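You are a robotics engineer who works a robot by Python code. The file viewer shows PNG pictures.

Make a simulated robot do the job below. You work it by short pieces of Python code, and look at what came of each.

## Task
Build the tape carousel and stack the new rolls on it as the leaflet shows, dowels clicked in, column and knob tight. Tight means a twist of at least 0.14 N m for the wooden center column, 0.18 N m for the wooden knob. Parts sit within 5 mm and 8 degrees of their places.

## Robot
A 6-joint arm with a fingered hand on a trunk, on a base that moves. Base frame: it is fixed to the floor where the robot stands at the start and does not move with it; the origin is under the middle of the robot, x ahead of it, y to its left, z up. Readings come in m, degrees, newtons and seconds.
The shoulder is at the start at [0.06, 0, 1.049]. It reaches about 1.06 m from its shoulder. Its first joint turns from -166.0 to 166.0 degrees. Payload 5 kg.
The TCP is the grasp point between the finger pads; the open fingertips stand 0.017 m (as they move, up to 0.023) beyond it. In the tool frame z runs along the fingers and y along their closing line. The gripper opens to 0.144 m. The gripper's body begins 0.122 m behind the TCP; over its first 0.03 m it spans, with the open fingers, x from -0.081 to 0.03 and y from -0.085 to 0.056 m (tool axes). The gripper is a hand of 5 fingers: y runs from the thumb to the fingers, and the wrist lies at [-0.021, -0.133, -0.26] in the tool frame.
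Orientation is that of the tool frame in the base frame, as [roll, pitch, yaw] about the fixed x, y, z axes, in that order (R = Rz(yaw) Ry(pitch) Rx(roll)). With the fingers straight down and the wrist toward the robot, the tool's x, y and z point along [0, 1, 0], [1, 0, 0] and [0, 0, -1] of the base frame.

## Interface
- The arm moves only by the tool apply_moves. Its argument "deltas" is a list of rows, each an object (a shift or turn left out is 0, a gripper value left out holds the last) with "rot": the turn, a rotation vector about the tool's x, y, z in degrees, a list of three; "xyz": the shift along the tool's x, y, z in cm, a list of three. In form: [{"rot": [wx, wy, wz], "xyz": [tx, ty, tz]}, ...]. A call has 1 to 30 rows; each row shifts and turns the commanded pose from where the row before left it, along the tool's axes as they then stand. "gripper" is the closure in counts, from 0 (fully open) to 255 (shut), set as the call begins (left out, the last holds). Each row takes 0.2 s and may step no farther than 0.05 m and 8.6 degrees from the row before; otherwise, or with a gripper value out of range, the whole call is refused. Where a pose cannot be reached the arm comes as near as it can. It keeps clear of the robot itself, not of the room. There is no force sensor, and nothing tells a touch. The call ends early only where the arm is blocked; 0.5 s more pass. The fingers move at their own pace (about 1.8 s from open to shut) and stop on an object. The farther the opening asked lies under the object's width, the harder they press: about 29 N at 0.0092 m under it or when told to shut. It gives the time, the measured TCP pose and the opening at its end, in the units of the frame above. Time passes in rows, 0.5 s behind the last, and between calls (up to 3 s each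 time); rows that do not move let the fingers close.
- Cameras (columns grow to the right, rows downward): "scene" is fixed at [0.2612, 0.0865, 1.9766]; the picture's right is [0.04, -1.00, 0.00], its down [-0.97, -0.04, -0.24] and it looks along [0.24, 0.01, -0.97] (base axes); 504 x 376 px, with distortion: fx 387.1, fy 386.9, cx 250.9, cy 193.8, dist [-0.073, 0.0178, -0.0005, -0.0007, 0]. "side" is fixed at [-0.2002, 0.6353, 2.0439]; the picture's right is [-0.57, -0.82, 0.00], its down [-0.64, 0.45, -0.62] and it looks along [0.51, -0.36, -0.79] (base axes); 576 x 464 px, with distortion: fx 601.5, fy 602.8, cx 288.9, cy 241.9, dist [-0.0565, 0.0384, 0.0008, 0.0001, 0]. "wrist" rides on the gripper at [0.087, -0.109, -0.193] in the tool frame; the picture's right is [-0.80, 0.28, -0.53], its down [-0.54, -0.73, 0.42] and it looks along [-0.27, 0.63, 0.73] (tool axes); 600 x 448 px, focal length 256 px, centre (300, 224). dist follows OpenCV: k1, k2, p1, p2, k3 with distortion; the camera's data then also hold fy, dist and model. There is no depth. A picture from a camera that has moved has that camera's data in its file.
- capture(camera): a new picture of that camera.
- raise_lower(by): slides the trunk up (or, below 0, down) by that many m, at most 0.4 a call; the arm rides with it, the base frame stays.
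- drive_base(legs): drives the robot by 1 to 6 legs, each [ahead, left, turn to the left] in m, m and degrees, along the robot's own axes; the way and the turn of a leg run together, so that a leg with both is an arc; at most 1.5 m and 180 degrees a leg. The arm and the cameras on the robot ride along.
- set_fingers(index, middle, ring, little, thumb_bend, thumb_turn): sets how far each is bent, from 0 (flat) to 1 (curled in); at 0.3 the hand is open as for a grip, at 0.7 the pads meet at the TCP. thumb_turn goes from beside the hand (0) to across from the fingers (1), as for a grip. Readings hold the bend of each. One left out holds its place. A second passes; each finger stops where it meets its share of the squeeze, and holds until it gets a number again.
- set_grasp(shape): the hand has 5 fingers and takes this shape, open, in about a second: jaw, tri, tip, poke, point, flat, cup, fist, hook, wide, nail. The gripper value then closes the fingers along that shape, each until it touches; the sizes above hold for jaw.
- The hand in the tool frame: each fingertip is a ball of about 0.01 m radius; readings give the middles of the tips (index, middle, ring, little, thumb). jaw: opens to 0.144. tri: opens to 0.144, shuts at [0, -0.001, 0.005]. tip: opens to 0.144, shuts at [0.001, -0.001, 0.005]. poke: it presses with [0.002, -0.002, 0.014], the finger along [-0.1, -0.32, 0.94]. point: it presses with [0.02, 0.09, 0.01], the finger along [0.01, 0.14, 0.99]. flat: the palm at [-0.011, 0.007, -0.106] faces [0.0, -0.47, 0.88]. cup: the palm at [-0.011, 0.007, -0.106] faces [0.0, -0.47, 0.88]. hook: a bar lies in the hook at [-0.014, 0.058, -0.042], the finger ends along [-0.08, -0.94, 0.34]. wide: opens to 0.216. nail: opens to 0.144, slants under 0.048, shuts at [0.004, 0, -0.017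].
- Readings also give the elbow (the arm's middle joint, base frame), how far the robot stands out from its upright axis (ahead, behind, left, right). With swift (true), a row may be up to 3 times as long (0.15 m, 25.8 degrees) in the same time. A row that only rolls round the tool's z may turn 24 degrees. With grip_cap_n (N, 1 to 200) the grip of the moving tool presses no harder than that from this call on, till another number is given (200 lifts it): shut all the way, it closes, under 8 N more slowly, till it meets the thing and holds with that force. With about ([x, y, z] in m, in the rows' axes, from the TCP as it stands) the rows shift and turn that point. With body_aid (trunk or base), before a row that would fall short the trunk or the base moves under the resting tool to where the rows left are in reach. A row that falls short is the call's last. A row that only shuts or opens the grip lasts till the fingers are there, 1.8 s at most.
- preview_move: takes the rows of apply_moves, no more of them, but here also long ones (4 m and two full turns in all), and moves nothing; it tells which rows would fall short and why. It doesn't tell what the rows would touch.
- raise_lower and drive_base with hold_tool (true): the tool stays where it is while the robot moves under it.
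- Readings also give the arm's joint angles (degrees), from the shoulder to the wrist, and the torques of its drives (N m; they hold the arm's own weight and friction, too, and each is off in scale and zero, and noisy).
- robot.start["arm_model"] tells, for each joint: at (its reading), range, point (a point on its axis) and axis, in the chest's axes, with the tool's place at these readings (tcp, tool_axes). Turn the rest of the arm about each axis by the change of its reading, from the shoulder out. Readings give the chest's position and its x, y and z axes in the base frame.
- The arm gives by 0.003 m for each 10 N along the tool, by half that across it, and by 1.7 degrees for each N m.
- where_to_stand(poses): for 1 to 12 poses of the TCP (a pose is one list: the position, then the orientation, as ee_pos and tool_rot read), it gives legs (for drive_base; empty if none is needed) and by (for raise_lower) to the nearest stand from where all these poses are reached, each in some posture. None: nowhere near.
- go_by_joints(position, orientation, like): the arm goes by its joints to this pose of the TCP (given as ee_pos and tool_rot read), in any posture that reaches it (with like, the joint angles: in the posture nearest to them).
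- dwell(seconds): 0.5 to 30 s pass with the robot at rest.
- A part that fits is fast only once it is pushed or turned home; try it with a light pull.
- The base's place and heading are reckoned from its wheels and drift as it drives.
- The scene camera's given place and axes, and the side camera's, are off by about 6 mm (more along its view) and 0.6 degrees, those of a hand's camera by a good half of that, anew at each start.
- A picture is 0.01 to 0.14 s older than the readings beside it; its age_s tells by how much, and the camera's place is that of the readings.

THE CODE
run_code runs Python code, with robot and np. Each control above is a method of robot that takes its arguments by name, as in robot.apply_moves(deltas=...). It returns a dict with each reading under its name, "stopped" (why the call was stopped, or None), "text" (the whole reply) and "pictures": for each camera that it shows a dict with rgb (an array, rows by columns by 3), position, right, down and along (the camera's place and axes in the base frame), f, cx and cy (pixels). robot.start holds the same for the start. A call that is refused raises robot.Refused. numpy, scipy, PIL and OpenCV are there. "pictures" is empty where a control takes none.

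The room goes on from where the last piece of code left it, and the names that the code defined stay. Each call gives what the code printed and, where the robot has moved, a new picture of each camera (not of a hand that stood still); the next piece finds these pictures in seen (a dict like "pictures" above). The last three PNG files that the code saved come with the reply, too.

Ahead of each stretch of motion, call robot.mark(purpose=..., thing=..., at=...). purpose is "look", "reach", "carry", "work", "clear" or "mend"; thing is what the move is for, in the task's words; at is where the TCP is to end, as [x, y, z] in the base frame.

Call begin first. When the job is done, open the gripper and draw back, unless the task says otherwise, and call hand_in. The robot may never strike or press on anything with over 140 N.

Request:
begin()

```text
The code runs in /workdir/runs/start0.
time_s: 0.0
ee_pos: [0.4023, -0.3149, 1.1217]
tool_rot: [179.9, 0.0, 90.0]
finger_gap: 0.1438
shape: jaw
bend: [0.3, 0.3, 0.3, 0.3, 0.3, 0.97]
fingertips: [[0.0093, 0.0813, 0.005], [-0.0164, 0.0819, 0.0055], [-0.039, 0.0825, -0.0001], [-0.0613, 0.0795, -0.0259], [0.0001, -0.0837, 0.0027]]
joint angles: [58.1, -8.8, 0.0, 107.3, 13.1, 76.0, -89.9]
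joint torques: [-0.33, -14.96, 0.62, -16.6, 2.03, -0.13, -0.14]
elbow: [0.0547, 0.0142, 1.4039]
trunk travel left (down, up): [-0.458, 0.132]
robot x, y, heading: [0.0036, -0.0018, 0.1]
stands out: [0.511, 0.319, 0.319, 0.404]
chest position: [0.001, 0.0002, 1.0488]
chest axes: [[1.0, 0.0, -0.0002], [0.0, 1.0, 0.0003], [0.0002, -0.0003, 1.0]]
at 0 s; pictures: scene, wrist, side
```

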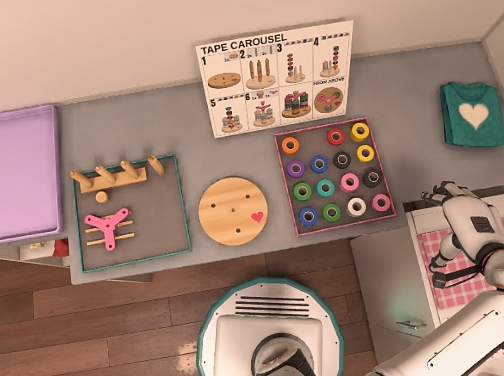

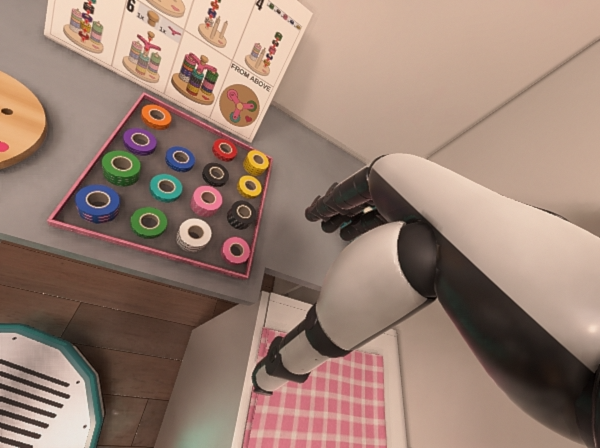

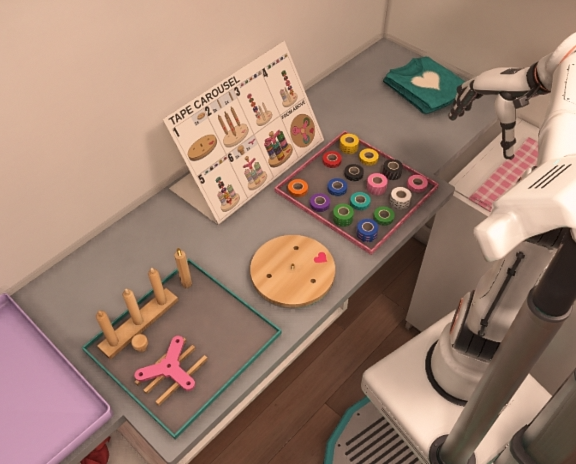

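```python
import cv2, json
from PIL import Image
print(robot.start.keys())
for k,v in robot.start.items():
    if k not in('pictures','text'): print(k,v)
P=robot.start['pictures']
for c,p in P.items():
    print(c,{k:v for k,v in p.items() if k!='rgb'})
def crop(img,x0,y0,x1,y1,s,name):
    im=Image.fromarray(img[y0:y1,x0:x1]).resize((int((x1-x0)*s),int((y1-y0)*s)),Image.LANCZOS); im.save(name)
crop(P['scene']['rgb'],185,10,365,145,6,'a.png')
crop(P['side']['rgb'],155,35,335,230,5,'b.png')
crop(P['wrist']['rgb'],30,0,330,290,4,'c.png')
```

```text
dict_keys(['stopped', 'text', 'time_s', 'ee_pos', 'tool_rot', 'finger_gap', 'shape', 'bend', 'fingertips', 'joint angles', 'joint torques', 'elbow', 'trunk travel left (down, up)', 'robot x, y, heading', 'stands out', 'chest position', 'chest axes', 'pictures', 'arm_model'])
stopped None
time_s 0.0
ee_pos [0.4023, -0.3149, 1.1217]
tool_rot [179.9, 0.0, 90.0]
finger_gap 0.1438
shape jaw
bend [0.3, 0.3, 0.3, 0.3, 0.3, 0.97]
fingertips [[0.0093, 0.0813, 0.005], [-0.0164, 0.0819, 0.0055], [-0.039, 0.0825, -0.0001], [-0.0613, 0.0795, -0.0259], [0.0001, -0.0837, 0.0027]]
joint angles [58.1, -8.8, 0.0, 107.3, 13.1, 76.0, -89.9]
joint torques [-0.33, -14.96, 0.62, -16.6, 2.03, -0.13, -0.14]
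elbow [0.0547, 0.0142, 1.4039]
trunk travel left (down, up) [-0.458, 0.132]
robot x, y, heading [0.0036, -0.0018, 0.1]
stands out [0.511, 0.319, 0.319, 0.404]
chest position [0.001, 0.0002, 1.0488]
chest axes [[1.0, 0.0, -0.0002], [0.0, 1.0, 0.0003], [0.0002, -0.0003, 1.0]]
arm_model {'at': [58.08, -8.82, 0.0, 107.25, 13.13, 75.97, -89.86], 'range': [[-164.0, 164.0], [-84.0, 118.0], [0.0, 0.0], [2.0, 147.0], [-164.0, 164.0], [-164.0, 164.0], [-172.0, 172.0]], 'point': [[0.0598, 0.0003, -0.1714], [0.0598, 0.0003, 0.0003], [0.0512, 0.0142, 0.1051], [0.0515, 0.0137, 0.3558], [0.1232, -0.1014, 0.3753], [0.2691, -0.3357, 0.3345], [0.3112, -0.3357, 0.2786]], 'axis': [[0.0002, -0.0003, -1.0], [0.8488, 0.5287, 0.0], [0.0, 0.0, 0.0], [0.8488, 0.5287, 0.0], [0.523, -0.8397, -0.1462], [0.9926, 0.0015, 0.1214], [0.6016, -0.0007, -0.7988]], 'slides': [False, False, False, False, False, False, False], 'tcp': [0.4024, -0.3146, 0.0743], 'tool_axes': [[0.0007, 1.0, -0.0003], [1.0, -0.0007, -0.0002], [-0.0002, -0.0003, -1.0]]}
scene {'position': array([0.2612, 0.0865, 1.9766]), 'right': array([ 0.044, -0.999,  0.   ]), 'down': array([-0.9686, -0.0427, -0.245 ]), 'along': array([ 0.2448,  0.0108, -0.9695]), 'f': 387.1, 'cx': 250.9, 'cy': 193.8, 'fy': 386.9, 'dist': array([-0.073 ,  0.0178, -0.0005, -0.0007,  0.    ]), 'model': 'radial', 'age_s': 0.1}
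wrist {'position': array([ 0.2941, -0.2281,  1.3144]), 'right': array([ 0.2835, -0.797 ,  0.5334]), 'down': array([-0.726 , -0.5417, -0.4235]), 'along': array([ 0.6265, -0.2672, -0.7322]), 'f': 255.6, 'cx': 300.0, 'cy': 224.0, 'age_s': 0.035}
side {'position': array([-0.2002,  0.6353,  2.0439]), 'right': array([-0.5737, -0.819 ,  0.    ]), 'down': array([-0.6433,  0.4507, -0.6189]), 'along': array([ 0.5069, -0.3551, -0.7855]), 'f': 601.5, 'cx': 288.9, 'cy': 241.9, 'fy': 602.8, 'dist': array([-0.0565,  0.0384,  0.0008,  0.0001,  0.    ]), 'model': 'radial', 'age_s': 0.065}
at 0 s; pictures: a.png, b.png, c.png
```

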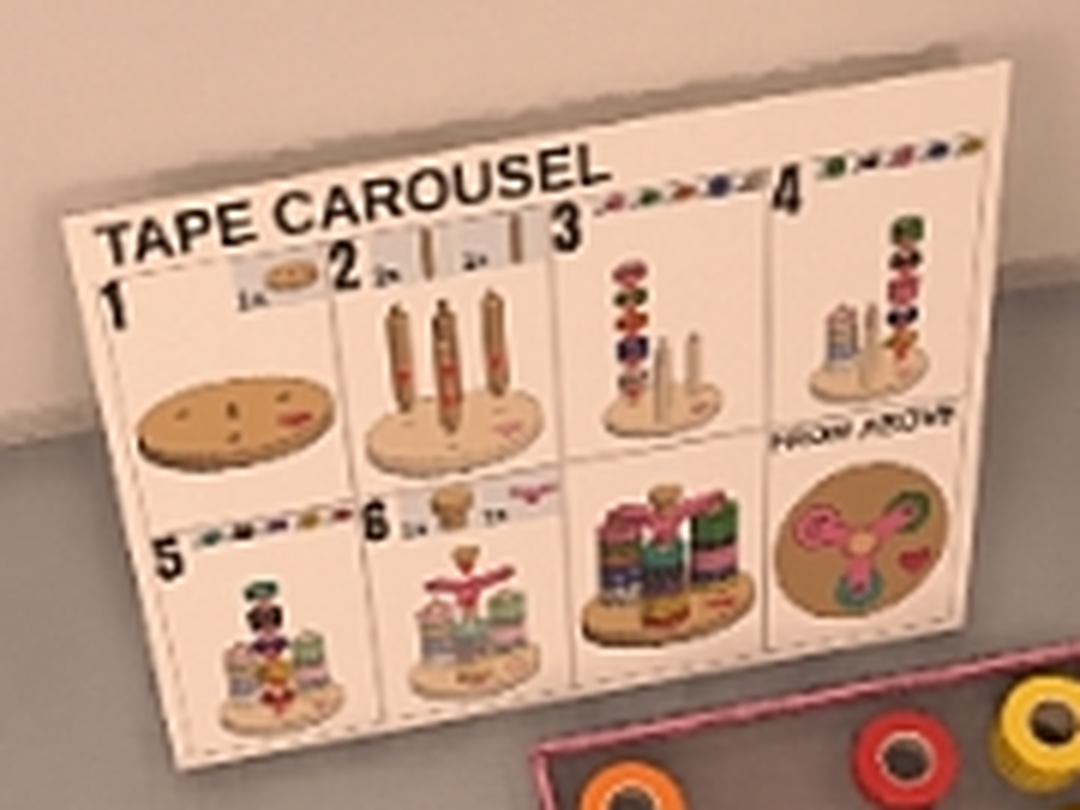

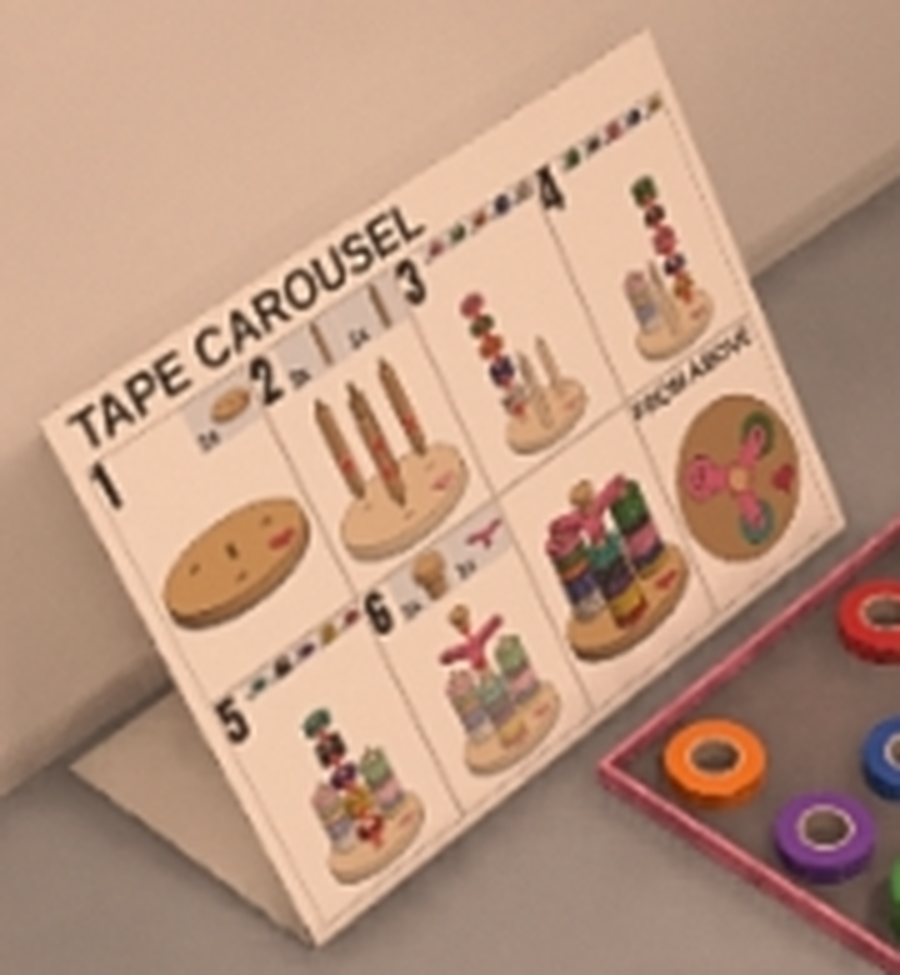

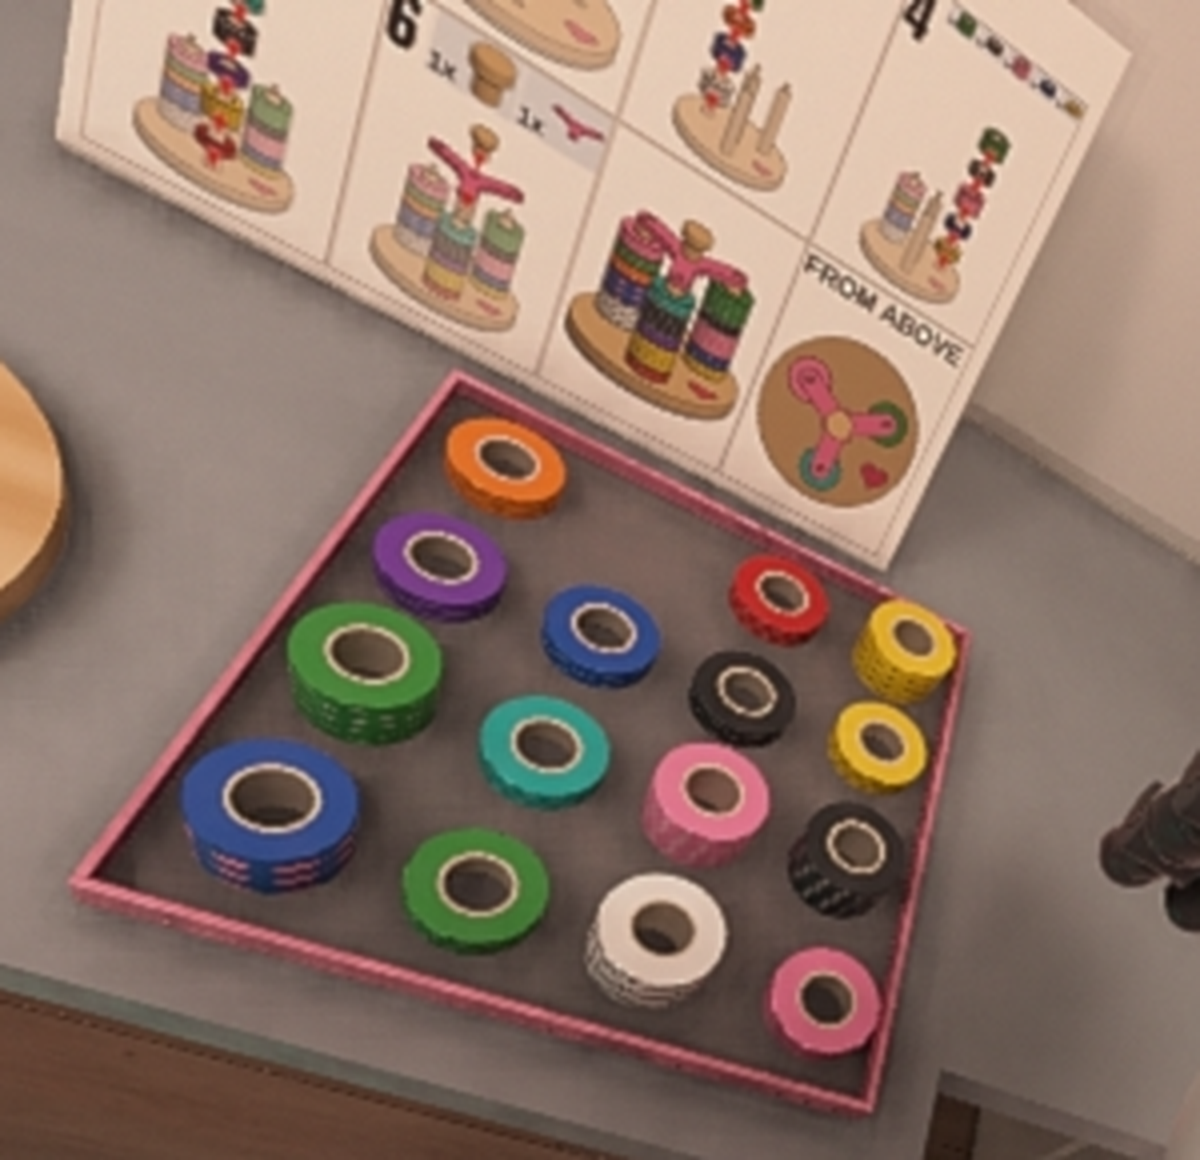

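```python
def cap(c,n=1):
    ims=[]
    for i in range(n):
        r=robot.capture(camera=c); p=r['pictures'][c]; ims.append(p['rgb'].astype(np.float32))
    p=dict(p); p['rgb']=np.clip(np.mean(ims,0)+.5,0,255).astype(np.uint8); p['sd']=float(np.std(ims,0).mean())
    return p
S0=cap('scene',4); D0=cap('side',4); W0=cap('wrist',4)
print(S0['sd'],D0['sd'],W0['sd'])
crop(S0['rgb'],60,140,280,285,5,'a.png')
crop(D0['rgb'],75,225,345,440,4.5,'b.png')
crop(D0['rgb'],265,120,445,260,6,'c.png')
```

```text
0.6046621799468994 0.6021134853363037 6.163614749908447
at 0 s; pictures: a.png, b.png, c.png
```

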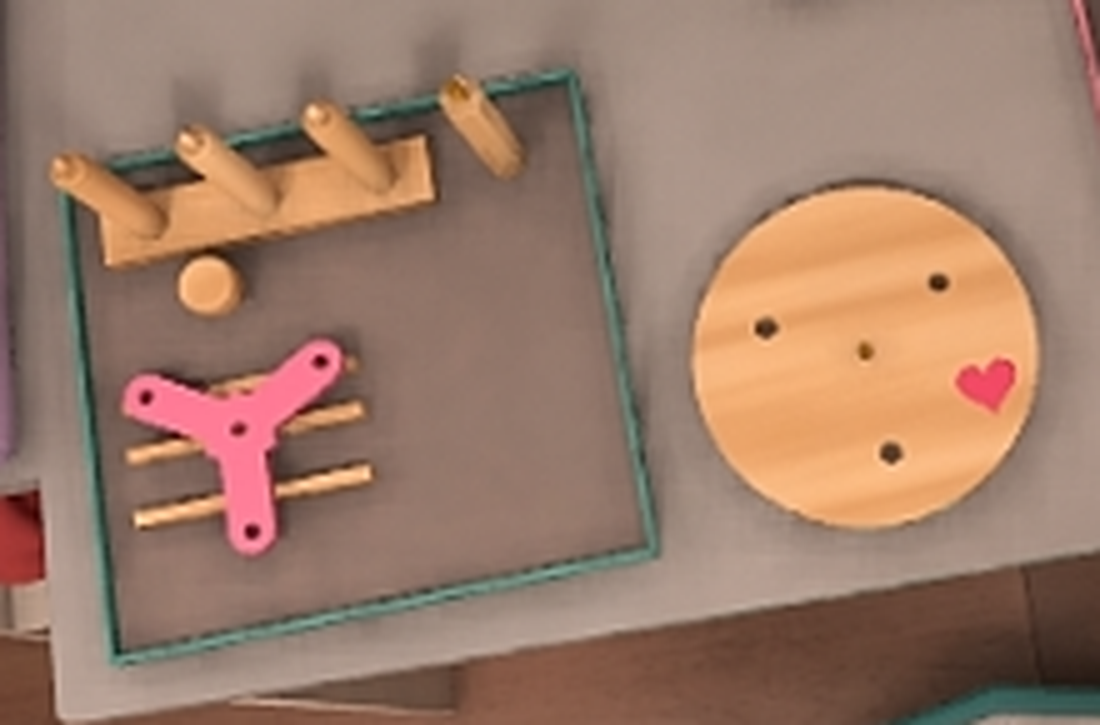

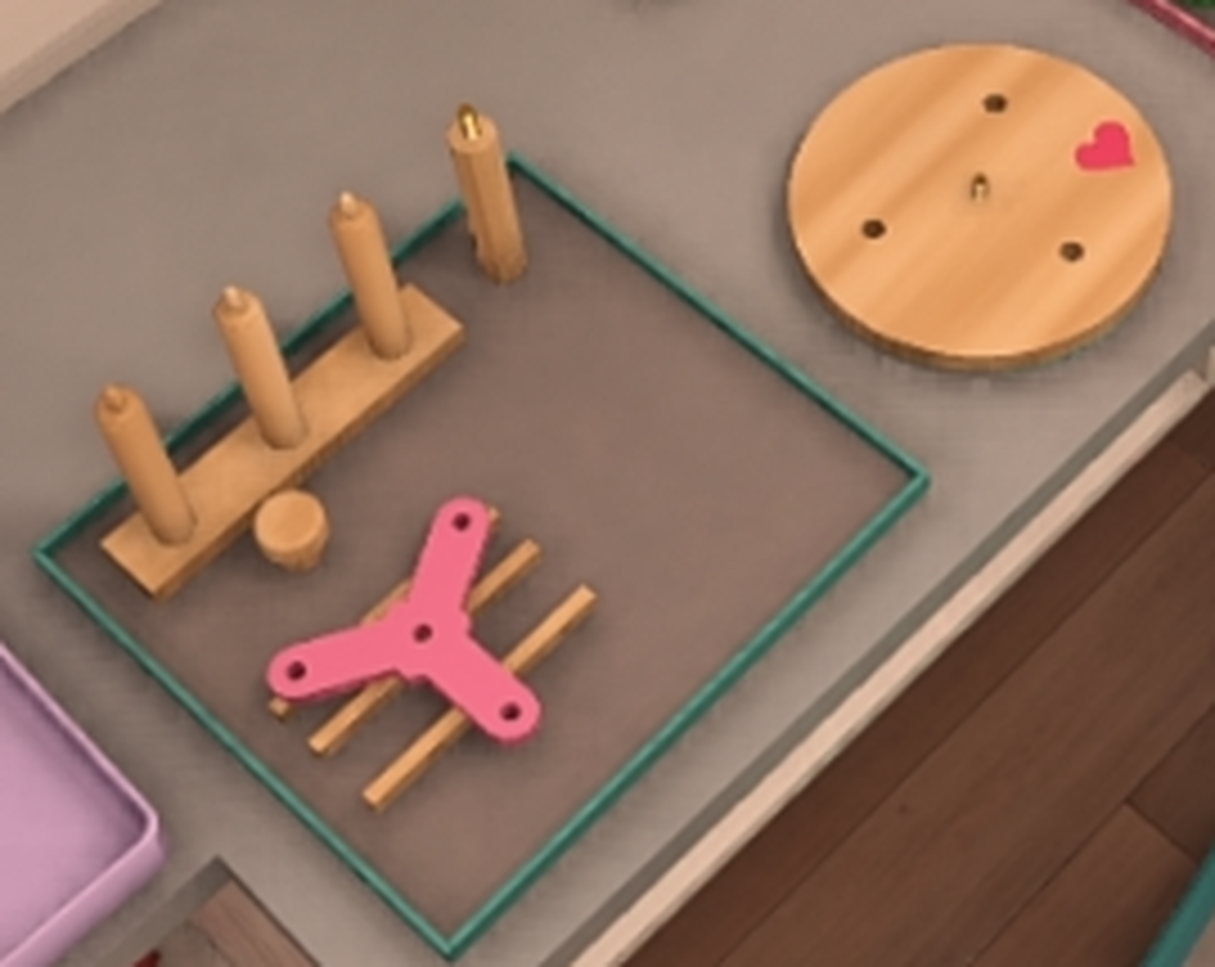

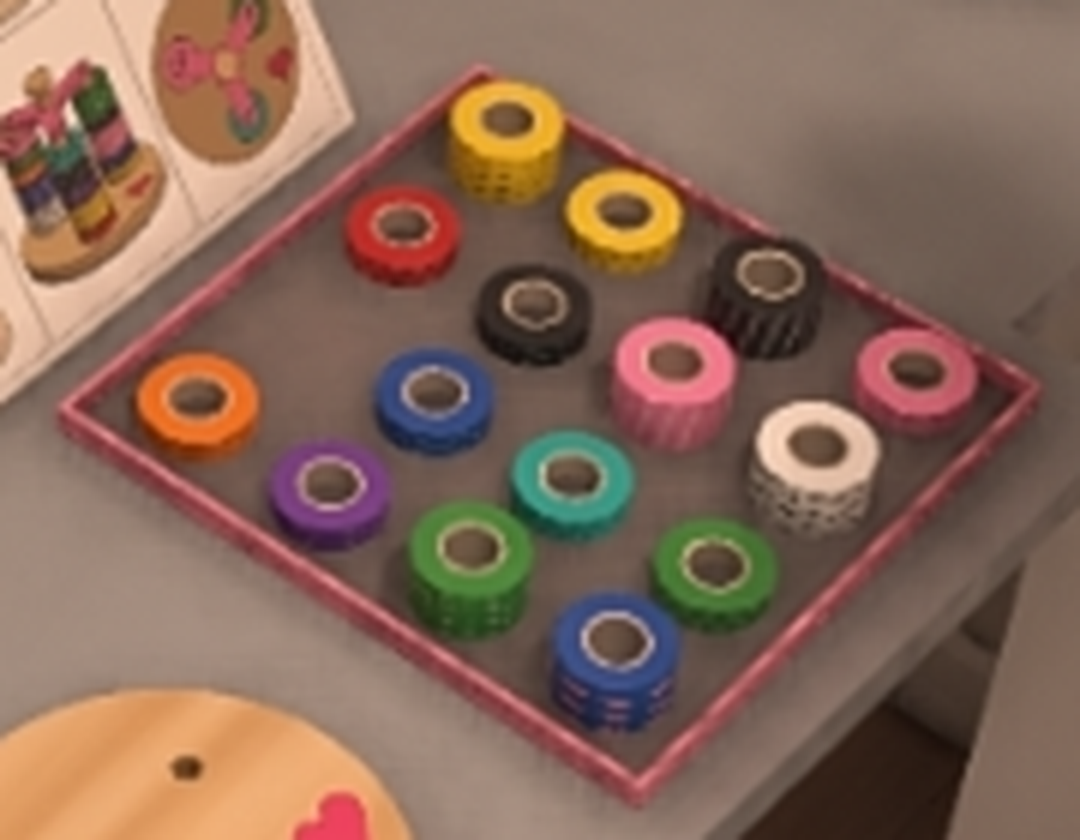

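```python
from scipy.spatial.transform import Rotation as Rot
from scipy.optimize import least_squares
np.set_printoptions(precision=4,suppress=True,linewidth=160)
def camR(p):
    M=np.array([p['right'],p['down'],p['along']],float)
    u,s,vt=np.linalg.svd(M); return u@vt
def Kd(p):
    K=np.array([[p['f'],0,p['cx']],[0,p.get('fy',p['f']),p['cy']],[0,0,1.]]); d=np.array(p.get('dist',np.zeros(5)),float); return K,d
def proj(p,X):
    X=np.asarray(X,float); sh=X.shape; X=X.reshape(-1,3)
    c=(X-p['position'])@camR(p).T
    x=c[:,0]/c[:,2]; y=c[:,1]/c[:,2]; K,d=Kd(p)
    r2=x*x+y*y; k=1+d[0]*r2+d[1]*r2**2
    xd=x*k+2*d[2]*x*y+d[3]*(r2+2*x*x); yd=y*k+d[2]*(r2+2*y*y)+2*d[3]*x*y
    return np.stack([K[0,0]*xd+K[0,2],K[1,1]*yd+K[1,2]],-1).reshape(sh[:-1]+(2,))
def ray(p,uv):
    K,d=Kd(p); n=cv2.undistortPoints(np.array(uv,float).reshape(-1,1,2),K,d).reshape(-1,2)
    v=np.c_[n,np.ones(len(n))]@camR(p); v/=np.linalg.norm(v,axis=1)[:,None]
    return v[0] if np.ndim(uv)==1 else v
def onz(p,uv,z):
    v=ray(p,uv); t=(z-p['position'][2])/v[...,2]; return p['position']+v*np.asarray(t)[...,None]
def tri(obs):
    A=np.zeros((3,3)); b=np.zeros(3)
    for p,uv in obs:
        v=ray(p,uv); M=np.eye(3)-np.outer(v,v); A+=M; b+=M@p['position']
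    X=np.linalg.solve(A,b); return X,[np.round(proj(p,X)-uv,1) for p,uv in obs]
sa=lambda x,y:np.array([60+x/5,140+y/5]); sb=lambda x,y:np.array([75+x/4.5,225+y/4.5])
F={'A':((766,327),(874,229)),'B':((938,282),(995,103)),'C':((890,453),(1072,251)),'stud':((865,350),(979,183)),
'd1':((66,165),(114,394)),'d2':((191,137),(231,293)),'d3':((317,111),(347,199)),'col':((456,82),(467,108)),
's1':((146,398),(296,670)),'s2':((320,361),(461,521)),'s3':((252,531),(511,712)),'s0':((238,429),(423,632)),
'knob':((207,284),(291,521)),'t1':((572,74),(512,157)),'t2':((655,552),(925,480)),'t3':((117,660),(450,952)),
'h1':((108,266),(157,594)),'h2':((433,198),(461,325)),'heart':((997,413),(1134,164))}
for k,(a,b) in F.items(): print(k,*tri([(S0,sa(*a)),(D0,sb(*b))]))
W0=cap('wrist',16)
crop(S0['rgb'],265,105,405,245,8,'a.png')
crop(W0['rgb'],30,0,330,150,5,'b.png')
crop(W0['rgb'],0,60,300,290,4,'c.png')
```

```text
A [0.4976 0.2055 0.8771] [array([0.4, 0.5]), array([-0.8, -0.3])]
B [0.5279 0.1065 0.8797] [array([0.5, 0.7]), array([-0.9, -0.3])]
C [0.4265 0.1293 0.8779] [array([0.5, 0.7]), array([-1. , -0.3])]
stud [0.4848 0.1469 0.886 ] [array([0.4, 0.5]), array([-0.7, -0.2])]
d1 [0.5482 0.5807 0.9916] [array([-0.4, -0.6]), array([0.8, 0.4])]
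d2 [0.566  0.5129 0.9939] [array([-0.4, -0.6]), array([0.8, 0.4])]
d3 [0.5821 0.4444 0.9964] [array([-0.3, -0.4]), array([0.5, 0.3])]
col [0.6016 0.3708 0.9928] [array([0.1, 0.1]), array([-0.1, -0.1])]
s1 [0.4414 0.5674 0.8765] [array([-0.2, -0.3]), array([0.5, 0.2])]
s2 [0.4672 0.466  0.8773] [array([-0., -0.]), array([0.1, 0. ])]
s3 [0.3669 0.4947 0.8742] [array([-0.1, -0.1]), array([0.1, 0. ])]
s0 [0.425  0.5094 0.8773] [array([-0.1, -0.1]), array([0.1, 0.1])]
knob [0.508  0.5352 0.888 ] [array([-0.1, -0.1]), array([0.2, 0.1])]
t1 [0.6522 0.336  0.8697] [array([0.1, 0.1]), array([-0.1, -0.1])]
t2 [0.3665 0.2629 0.8593] [array([0.3, 0.4]), array([-0.6, -0.2])]
t3 [0.2904 0.5719 0.8546] [array([-0.1, -0.1]), array([0.1, 0. ])]
h1 [0.5206 0.6049 0.8692] [array([-0.1, -0.1]), array([0.2, 0.1])]
h2 [0.5694 0.411  0.8744] [array([0., 0.]), array([-0., -0.])]
heart [0.4523 0.0691 0.8787] [array([0.5, 0.7]), array([-0.9, -0.3])]
at 0 s; pictures: a.png, b.png, c.png
```

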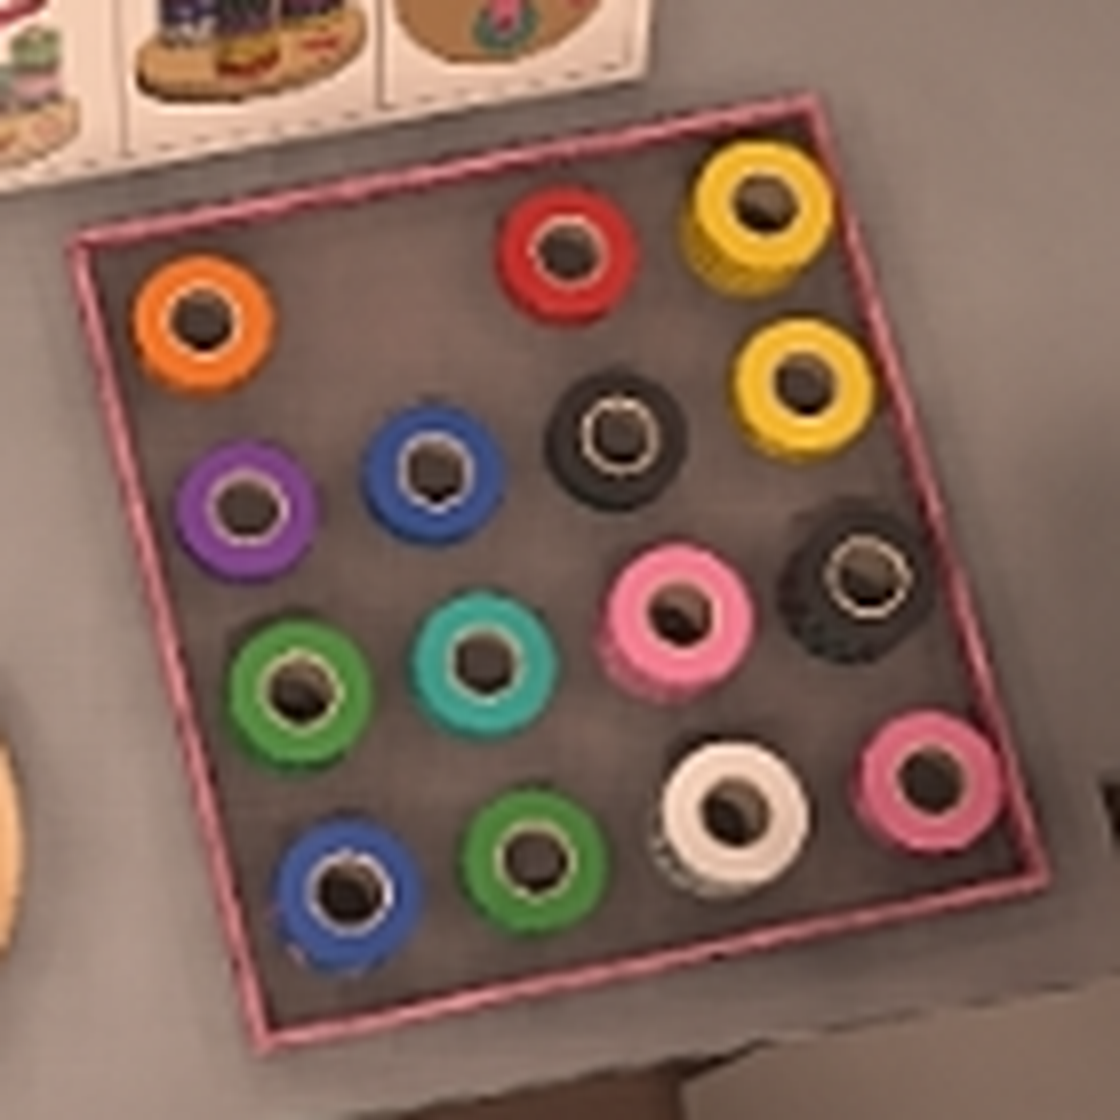

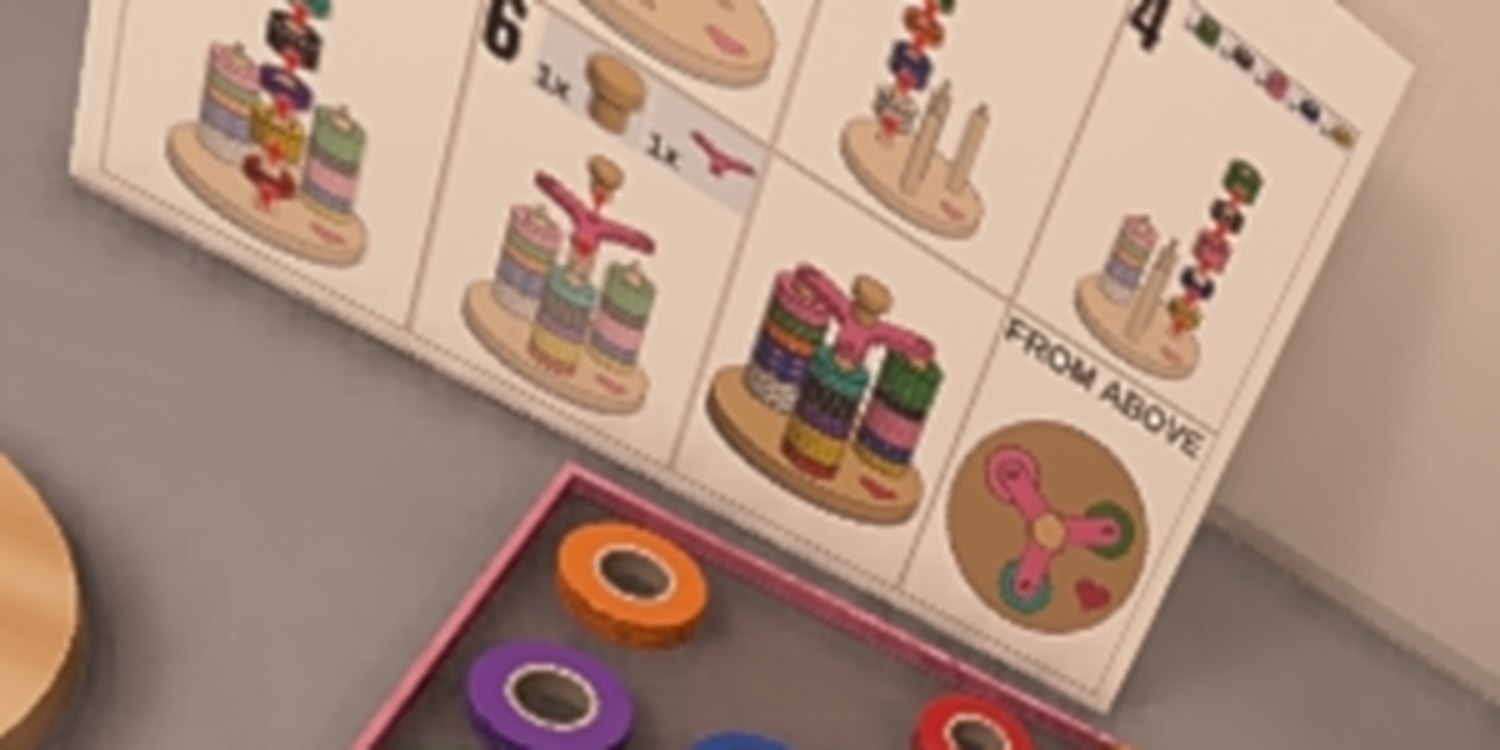

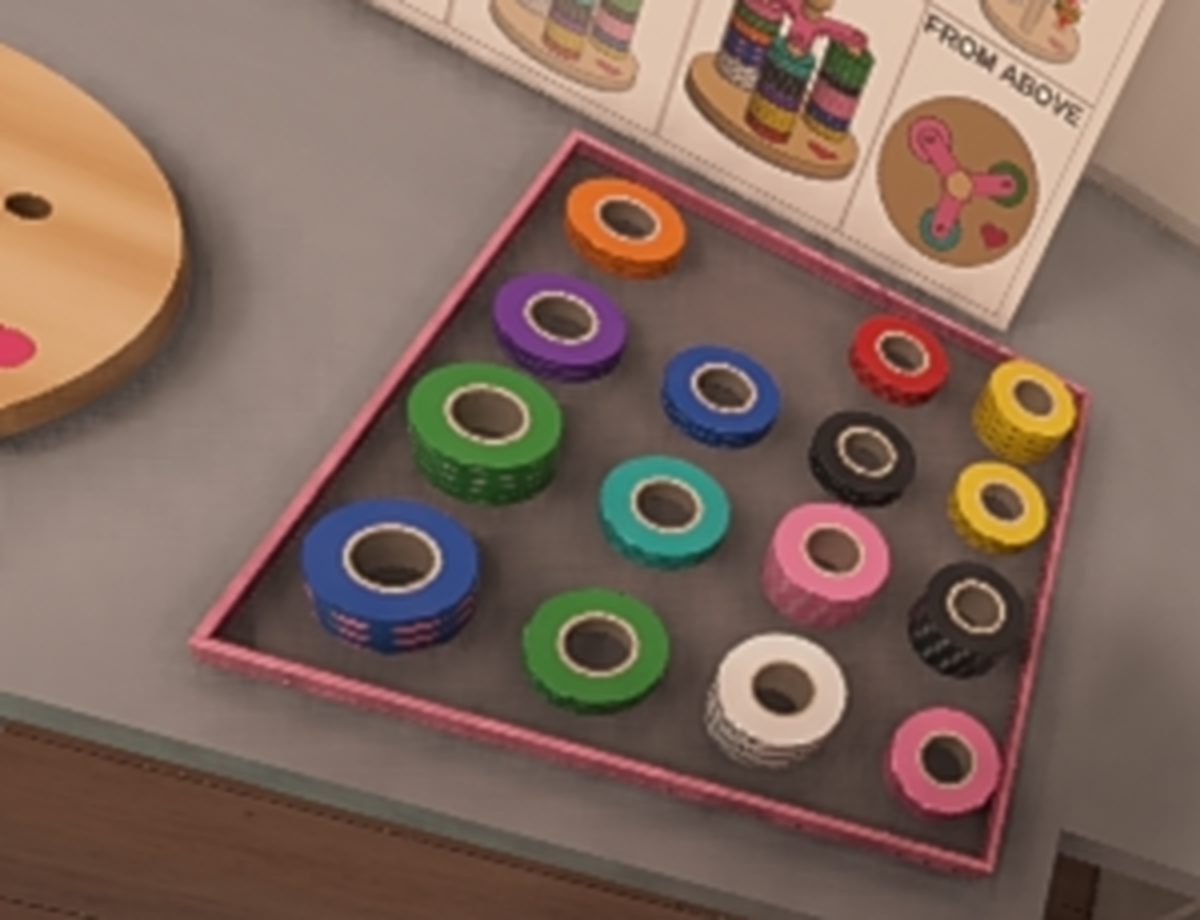

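```python
names='orange red yellowW yellowN purple blueN blackN greenW teal pinkW blackW blueW greenN white pinkN p1 p2 p3 p4'.split()
sc=[(203,321),(568,253),(765,203),(804,383),(247,510),(435,470),(619,434),(301,690),(485,662),(681,613),(868,573),(350,891),(535,860),(736,811),(932,780),(75,243),(815,100),(1043,881),(263,1046)]
sd=[(198,398),(403,226),(507,119),(624,210),(330,484),(435,392),(534,305),(471,548),(573,477),(674,362),(769,274),(617,640),(715,566),(817,445),(916,370),(62,408),(478,66),(1038,385),(638,790)]
wr=[(627,218),(902,352),(1033,397),(1001,501),(561,317),(724,388),(866,452),(487,412),(667,504),(833,549),(976,606),(392,559),(598,644),(783,687),(948,761),(577,133),(1089,393),(992,866),(195,640)]
OBS=[] # (view, name, uv, sigma)
for n,a,b,c in zip(names,sc,sd,wr):
    s=0.6 if n[0]=='p' and n[1].isdigit() else 0.25
    OBS+=[('S',n,np.array([265+a[0]/8,105+a[1]/8]),s),('D',n,np.array([265+b[0]/6,120+b[1]/6]),s),('W0',n,np.array([c[0]/4,60+c[1]/4]),s)]
OBS.append(('W0','B',np.array([28/4,60+206/4]),0.3))
for k,(a,b) in F.items():
    s=0.25 if k in('A','B','C','s0','s1','s2','s3') else 0.6
    OBS+=[('S',k,sa(*a),s),('D',k,sb(*b),s)]
VIEWS={'S':S0,'D':D0,'W0':W0}
def adj(p,e):
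    R=camR(p); R2=Rot.from_rotvec(e[3:6]).as_matrix().T@R   # errors in the camera's own axes
    q=dict(p); q['position']=np.array(p['position'])+R.T@e[:3]; q['right'],q['down'],q['along']=R2
    return q
def cams(E): return {k:adj(v,E[0] if k=='S' else E[1] if k=='D' else E[2]) for k,v in VIEWS.items()}
GROUPS=[['A','B','C'],['s0','s1','s2','s3'],['d1','d2','d3'],['t1','t2','t3'],['p1','p2','p3','p4'],
 'orange red yellowN purple blueN blackN teal greenN pinkN'.split(),'yellowW greenW pinkW blackW blueW white'.split()]
def BA(extra=None):
    pts=sorted({o[1] for o in OBS}); X0=np.array([tri([(VIEWS[o[0]],o[2]) for o in OBS if o[1]==n])[0] for n in pts])
    ix={n:i for i,n in enumerate(pts)}
    sig=np.array([[.005,.005,.008]+[np.radians(.5)]*3]*2+[[.0025,.0025,.004]+[np.radians(.3)]*3])
    byv={v:[o for o in OBS if o[0]==v] for v in VIEWS}
    def f(x):
        E=x[:18].reshape(3,6); X=x[18:].reshape(-1,3); C=cams(E); r=[(E/sig).ravel()]
        for v,os_ in byv.items():
            if os_: r.append(((proj(C[v],X[[ix[o[1]] for o in os_]])-np.array([o[2] for o in os_]))/np.array([o[3] for o in os_])[:,None]).ravel())
        for g in GROUPS:
            z=X[[ix[n] for n in g if n in ix],2]; r.append((z-z.mean())/0.0005)
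        if extra: r.append(extra(C,{n:X[i] for n,i in ix.items()}))
        return np.concatenate(r)
    s=least_squares(f,np.r_[np.zeros(18),X0.ravel()],x_scale=0.01,loss='soft_l1')
    E=s.x[:18].reshape(3,6); X=s.x[18:].reshape(-1,3); cov=np.linalg.inv(s.jac.T@s.jac); sdv=np.sqrt(np.diag(cov))
    print('cost',s.cost,len(s.fun)); print(np.c_[E[:,:3]*1000,np.degrees(E[:,3:])]); print(np.c_[sdv[:18].reshape(3,6)[:,:3]*1000,np.degrees(sdv[:18].reshape(3,6)[:,3:])])
    return E,{n:X[i] for n,i in ix.items()},{n:sdv[18+3*i:21+3*i] for n,i in ix.items()}
E,X,SD=BA()
for n in X: print(n,X[n],SD[n]*1000)
```

```text
cost 13.270162026989954 242
[[-0.2838  0.1896 -7.6159 -0.082  -0.1059  0.2358]
 [-0.0547  1.3042  4.8982 -0.0985 -0.2414 -0.2271]
 [ 0.1077 -0.0863  0.3117 -0.2076 -0.2428  0.0565]]
[[3.8576 4.0233 5.425  0.2551 0.2234 0.2262]
 [4.1861 3.9929 8.5026 0.1594 0.1875 0.2247]
 [2.3729 2.3786 3.7932 0.2312 0.2672 0.2059]]
A [0.4979 0.2102 0.8732] [4.3858 3.9055 5.4962]
B [0.5294 0.1101 0.873 ] [4.4657 3.6132 5.4753]
C [0.4268 0.1334 0.8733] [3.9841 3.5446 5.5007]
blackN [ 0.6573 -0.1728  0.8712] [5.1603 3.6993 5.5597]
blackW [ 0.6007 -0.2614  0.8871] [4.8097 3.7886 5.4155]
blueN [ 0.6401 -0.1025  0.8713] [5.0107 3.553  5.5445]
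blueW [ 0.4733 -0.0685  0.8871] [4.0104 3.1591 5.3592]
col [0.6034 0.3762 0.9875] [5.228  4.8533 5.8905]
d1 [0.5476 0.5865 0.9909] [5.1278 6.0704 5.3404]
d2 [0.5668 0.5189 0.9909] [5.1568 5.6565 5.3403]
d3 [0.5841 0.4503 0.991 ] [5.1179 5.2416 5.3393]
greenN [ 0.491  -0.1387  0.8713] [4.1189 3.2483 5.5241]
greenW [ 0.5481 -0.0498  0.8872] [4.3998 3.3199 5.3718]
h1 [0.5195 0.6105 0.8683] [5.6601 6.3724 7.0798]
h2 [0.57   0.4166 0.8705] [5.434  5.1909 6.8228]
heart [0.4526 0.0732 0.8747] [4.4457 3.7043 6.832 ]
knob [0.5072 0.5407 0.8867] [5.2996 5.8443 6.7206]
orange [ 0.6968 -0.0136  0.8714] [5.4032 3.7302 5.5544]
p1 [0.7304 0.0361 0.8661] [5.8489 3.993  5.7278]
p2 [ 0.8033 -0.2548  0.8661] [6.5027 4.4852 5.7391]
p3 [ 0.4934 -0.331   0.8661] [4.404  4.1578 5.7409]
p4 [ 0.4207 -0.0392  0.8661] [3.9163 3.1838 5.7163]
pinkN [ 0.5272 -0.2884  0.8713] [4.4113 3.8169 5.5623]
pinkW [ 0.583  -0.1908  0.8872] [4.6377 3.5145 5.3997]
purple [ 0.6219 -0.0312  0.8714] [4.8896 3.5259 5.5334]
red [ 0.7316 -0.1544  0.8714] [5.6929 3.8575 5.5649]
s0 [0.4238 0.5147 0.8769] [4.6034 5.498  5.8132]
s1 [0.4401 0.5728 0.8768] [4.8003 5.909  5.8192]
s2 [0.4662 0.4714 0.8768] [4.6948 5.2674 5.8025]
s3 [0.3648 0.4997 0.8767] [4.3652 5.3344 5.8129]
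stud [0.4854 0.1513 0.8816] [4.6361 3.8805 6.7375]
t1 [0.6561 0.3412 0.8601] [5.884  4.9752 6.2191]
t2 [0.365  0.2681 0.8601] [4.1788 4.1821 6.2131]
t3 [0.2876 0.5763 0.86  ] [4.5249 5.8894 6.2185]
teal [ 0.5656 -0.1207  0.8714] [4.5377 3.3902 5.5367]
white [ 0.5087 -0.2091  0.8873] [4.2092 3.4051 5.3995]
yellowN [ 0.6814 -0.2447  0.8715] [5.3719 3.9676 5.5651]
yellowW [ 0.7483 -0.2274  0.8872] [5.8192 4.0368 5.4207]
at 0 s; pictures: none, as the robot has not moved
```

```python
AM=robot.start['arm_model']; CH=np.array(robot.start['chest position'])
JI=[0,1,3,4,5,6]
def fk(q,ch=None,allp=False):
    ch=CH if ch is None else ch
    R=np.eye(3); t=np.zeros(3); pts=[]
    for i in JI:
        a=np.array(AM['axis'][i]); a=a/np.linalg.norm(a); p=np.array(AM['point'][i])
        pts.append(R@p+t+ch)
        Ri=Rot.from_rotvec(a*np.radians(q[i]-AM['at'][i])).as_matrix()
        t=R@(p-Ri@p)+t; R=R@Ri
    out=(R@np.array(AM['tcp'])+t+ch, R@np.array(AM['tool_axes']).T)
    return out+(np.array(pts),) if allp else out
def ik(p,R,q0,ch=None):
    lo=np.array([AM['range'][i][0] for i in JI]); hi=np.array([AM['range'][i][1] for i in JI])
    def full(x):
        q=np.zeros(7); q[JI]=x; return q
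    def f(x):
        a,B=fk(full(x),ch); return np.r_[(a-p)*100,Rot.from_matrix(B@R.T).as_rotvec()*20]
    s=least_squares(f,np.clip(np.array(q0,float)[JI],lo+.01,hi-.01),bounds=(lo,hi))
    return full(s.x),np.linalg.norm(s.fun)
def Rdown(psi,ty=0,tx=0):
    # psi: heading of tool y in the base frame; ty, tx: extra turns about tool y, x
    return Rot.from_euler('xyz',[180,0,90+psi],degrees=True).as_matrix()@Rot.from_euler('y',ty,degrees=True).as_matrix()@Rot.from_euler('x',tx,degrees=True).as_matrix()
q0=np.array(robot.start['joint angles'])
for tgt in ([0.485,0.15,0.98],[0.603,0.376,0.96],[0.548,0.587,0.97]):
  print(tgt)
  for sgn in (1,-1):
    q,_=ik(np.array(tgt),Rdown(0),q0)
    for psi in range(0,181,15):
        q,e=ik(np.array(tgt),Rdown(sgn*psi),q); print(sgn*psi,np.round(q),round(e,2))
        if e>0.5: break
C=cams(E)
for a,b in [((63,214),(42,425)),((1012,62),(647,30)),((965,620),(845,522)),((178,770),(316,945))]:
    print(tri([(C['S'],np.array([185+a[0]/6,10+a[1]/6])),(C['D'],np.array([155+b[0]/5,35+b[1]/5]))]))
S0=cap('scene',12); D0=cap('side',12)
crop(D0['rgb'],135,240,205,315,14,'a.png')
crop(D0['rgb'],120,320,215,410,11,'b.png')
crop(D0['rgb'],245,228,340,312,11,'c.png')
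```

```text
[0.485, 0.15, 0.98]
0 [-24. -16.   0. 135. -38.  35.  36.] 0.0
15 [-17. -17.   0. 135. -11.  29.  -2.] 0.0
30 [-11. -15.   0. 133.  16.  33. -45.] 0.0
45 [ -7. -11.   0. 130.  27.  43. -76.] 0.0
60 [ -4.  -6.   0. 125.  28.  55. -97.] 0.0
75 [  -2.   -1.    0.  120.   25.   67. -114.] 0.0
90 [  -2.    4.    0.  114.   19.   79. -129.] 0.0
105 [  -3.    9.    0.  108.   11.   90. -142.] 0.0
120 [  -5.   14.    0.  101.    2.  100. -156.] 0.0
135 [  -7.   18.    0.   96.   -7.  110. -169.] 0.0
150 [ -13.   19.    0.   94.  -15.  111. -172.] 2.69
0 [-24. -16.   0. 135. -38.  35.  36.] 0.0
-15 [-29. -14.   0. 132. -53.  47.  58.] 0.0
-30 [-34. -10.   0. 129. -60.  60.  72.] 0.0
-45 [-36.  -4.   0. 123. -63.  73.  82.] 0.0
-60 [-37.   1.   0. 118. -64.  85.  89.] 0.0
-75 [-36.   6.   0. 111. -64.  96.  94.] 0.0
-90 [-35.  11.   0. 105. -63. 106.  99.] 0.0
-105 [-33.  16.   0.  99. -62. 115. 104.] 0.0
-120 [-30.  20.   0.  94. -60. 123. 110.] 0.0
-135 [-27.  23.   0.  90. -57. 129. 117.] 0.0
-150 [-24.  25.   0.  87. -53. 133. 125.] 0.0
-165 [-20.  26.   0.  86. -46. 134. 136.] 0.0
-180 [-17.  25.   0.  86. -38. 132. 148.] 0.0
[0.603, 0.376, 0.96]
0 [-41.  20.   0.  97. -50.  47.  53.] 0.0
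15 [-37.  18.   0. 100. -36.  35.  33.] 0.0
30 [-34.  17.   0. 100. -12.  30.  -0.] 0.0
45 [-30.  19.   0.  98.  11.  33. -38.] 0.0
60 [-27.  22.   0.  94.  22.  43. -67.] 0.0
75 [-25.  26.   0.  88.  24.  56. -87.] 0.0
90 [ -23.   31.    0.   80.   21.   70. -104.] 0.0
105 [ -23.   37.    0.   70.   15.   85. -119.] 0.0
120 [ -23.   44.    0.   59.    6.  101. -134.] 0.0
135 [ -24.   52.    0.   45.   -5.  118. -151.] 0.0
150 [ -26.   62.    0.   28.  -22.  140. -172.] 0.26
165 [ -29.   53.    0.   42.  -20.  127. -172.] 4.03
0 [-41.  20.   0.  97. -50.  47.  53.] 0.0
-15 [-44.  23.   0.  92. -57.  60.  65.] 0.0
-30 [-46.  28.   0.  85. -62.  75.  72.] 0.0
-45 [-46.  34.   0.  76. -65.  90.  77.] 0.0
-60 [-46.  40.   0.  66. -68. 105.  79.] 0.0
-75 [-46.  47.   0.  54. -74. 122.  79.] 0.0
-90 [-44.  56.   0.  38. -85. 144.  73.] 0.0
-105 [-43.  61.   0.  29. -96. 164.  67.] 0.9
[0.548, 0.587, 0.97]
0 [-58.  41.   0.  64. -56.  70.  53.] 0.0
15 [-56.  36.   0.  71. -47.  56.  42.] 0.0
30 [-53.  34.   0.  75. -33.  45.  24.] 0.0
45 [-49.  33.   0.  75. -15.  40.  -3.] 0.0
60 [-46.  35.   0.  73.   3.  43. -33.] 0.0
75 [-44.  38.   0.  68.  13.  52. -59.] 0.0
90 [-42.  43.   0.  59.  15.  66. -80.] 0.0
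105 [-40.  51.   0.  45.  12.  82. -97.] 0.0
120 [ -40.   70.    0.   12.    1.  110. -113.] 0.09
135 [ -40.   70.    0.   12.   -1.  116. -129.] 2.06
0 [-58.  41.   0.  64. -56.  70.  53.] 0.0
-15 [-60.  47.   0.  53. -63.  87.  58.] 0.0
-30 [-60.  57.   0.  35. -71. 107.  57.] 0.0
-45 [-61.  70.   0.  12. -84. 130.  51.] 1.07
(array([0.8671, 0.2569, 1.1132]), [array([0.3, 0.6]), array([-0.6, -0.4])])
(array([ 0.9655, -0.1564,  1.1141]), [array([-0.1, -0.2]), array([0.2, 0.1])])
(array([ 0.8188, -0.1915,  0.8552]), [array([0.1, 0.2]), array([-0.2, -0.1])])
(array([0.7166, 0.2219, 0.8559]), [array([-0.1, -0.1]), array([0.2, 0.1])])
at 0 s; pictures: a.png, b.png, c.png
```

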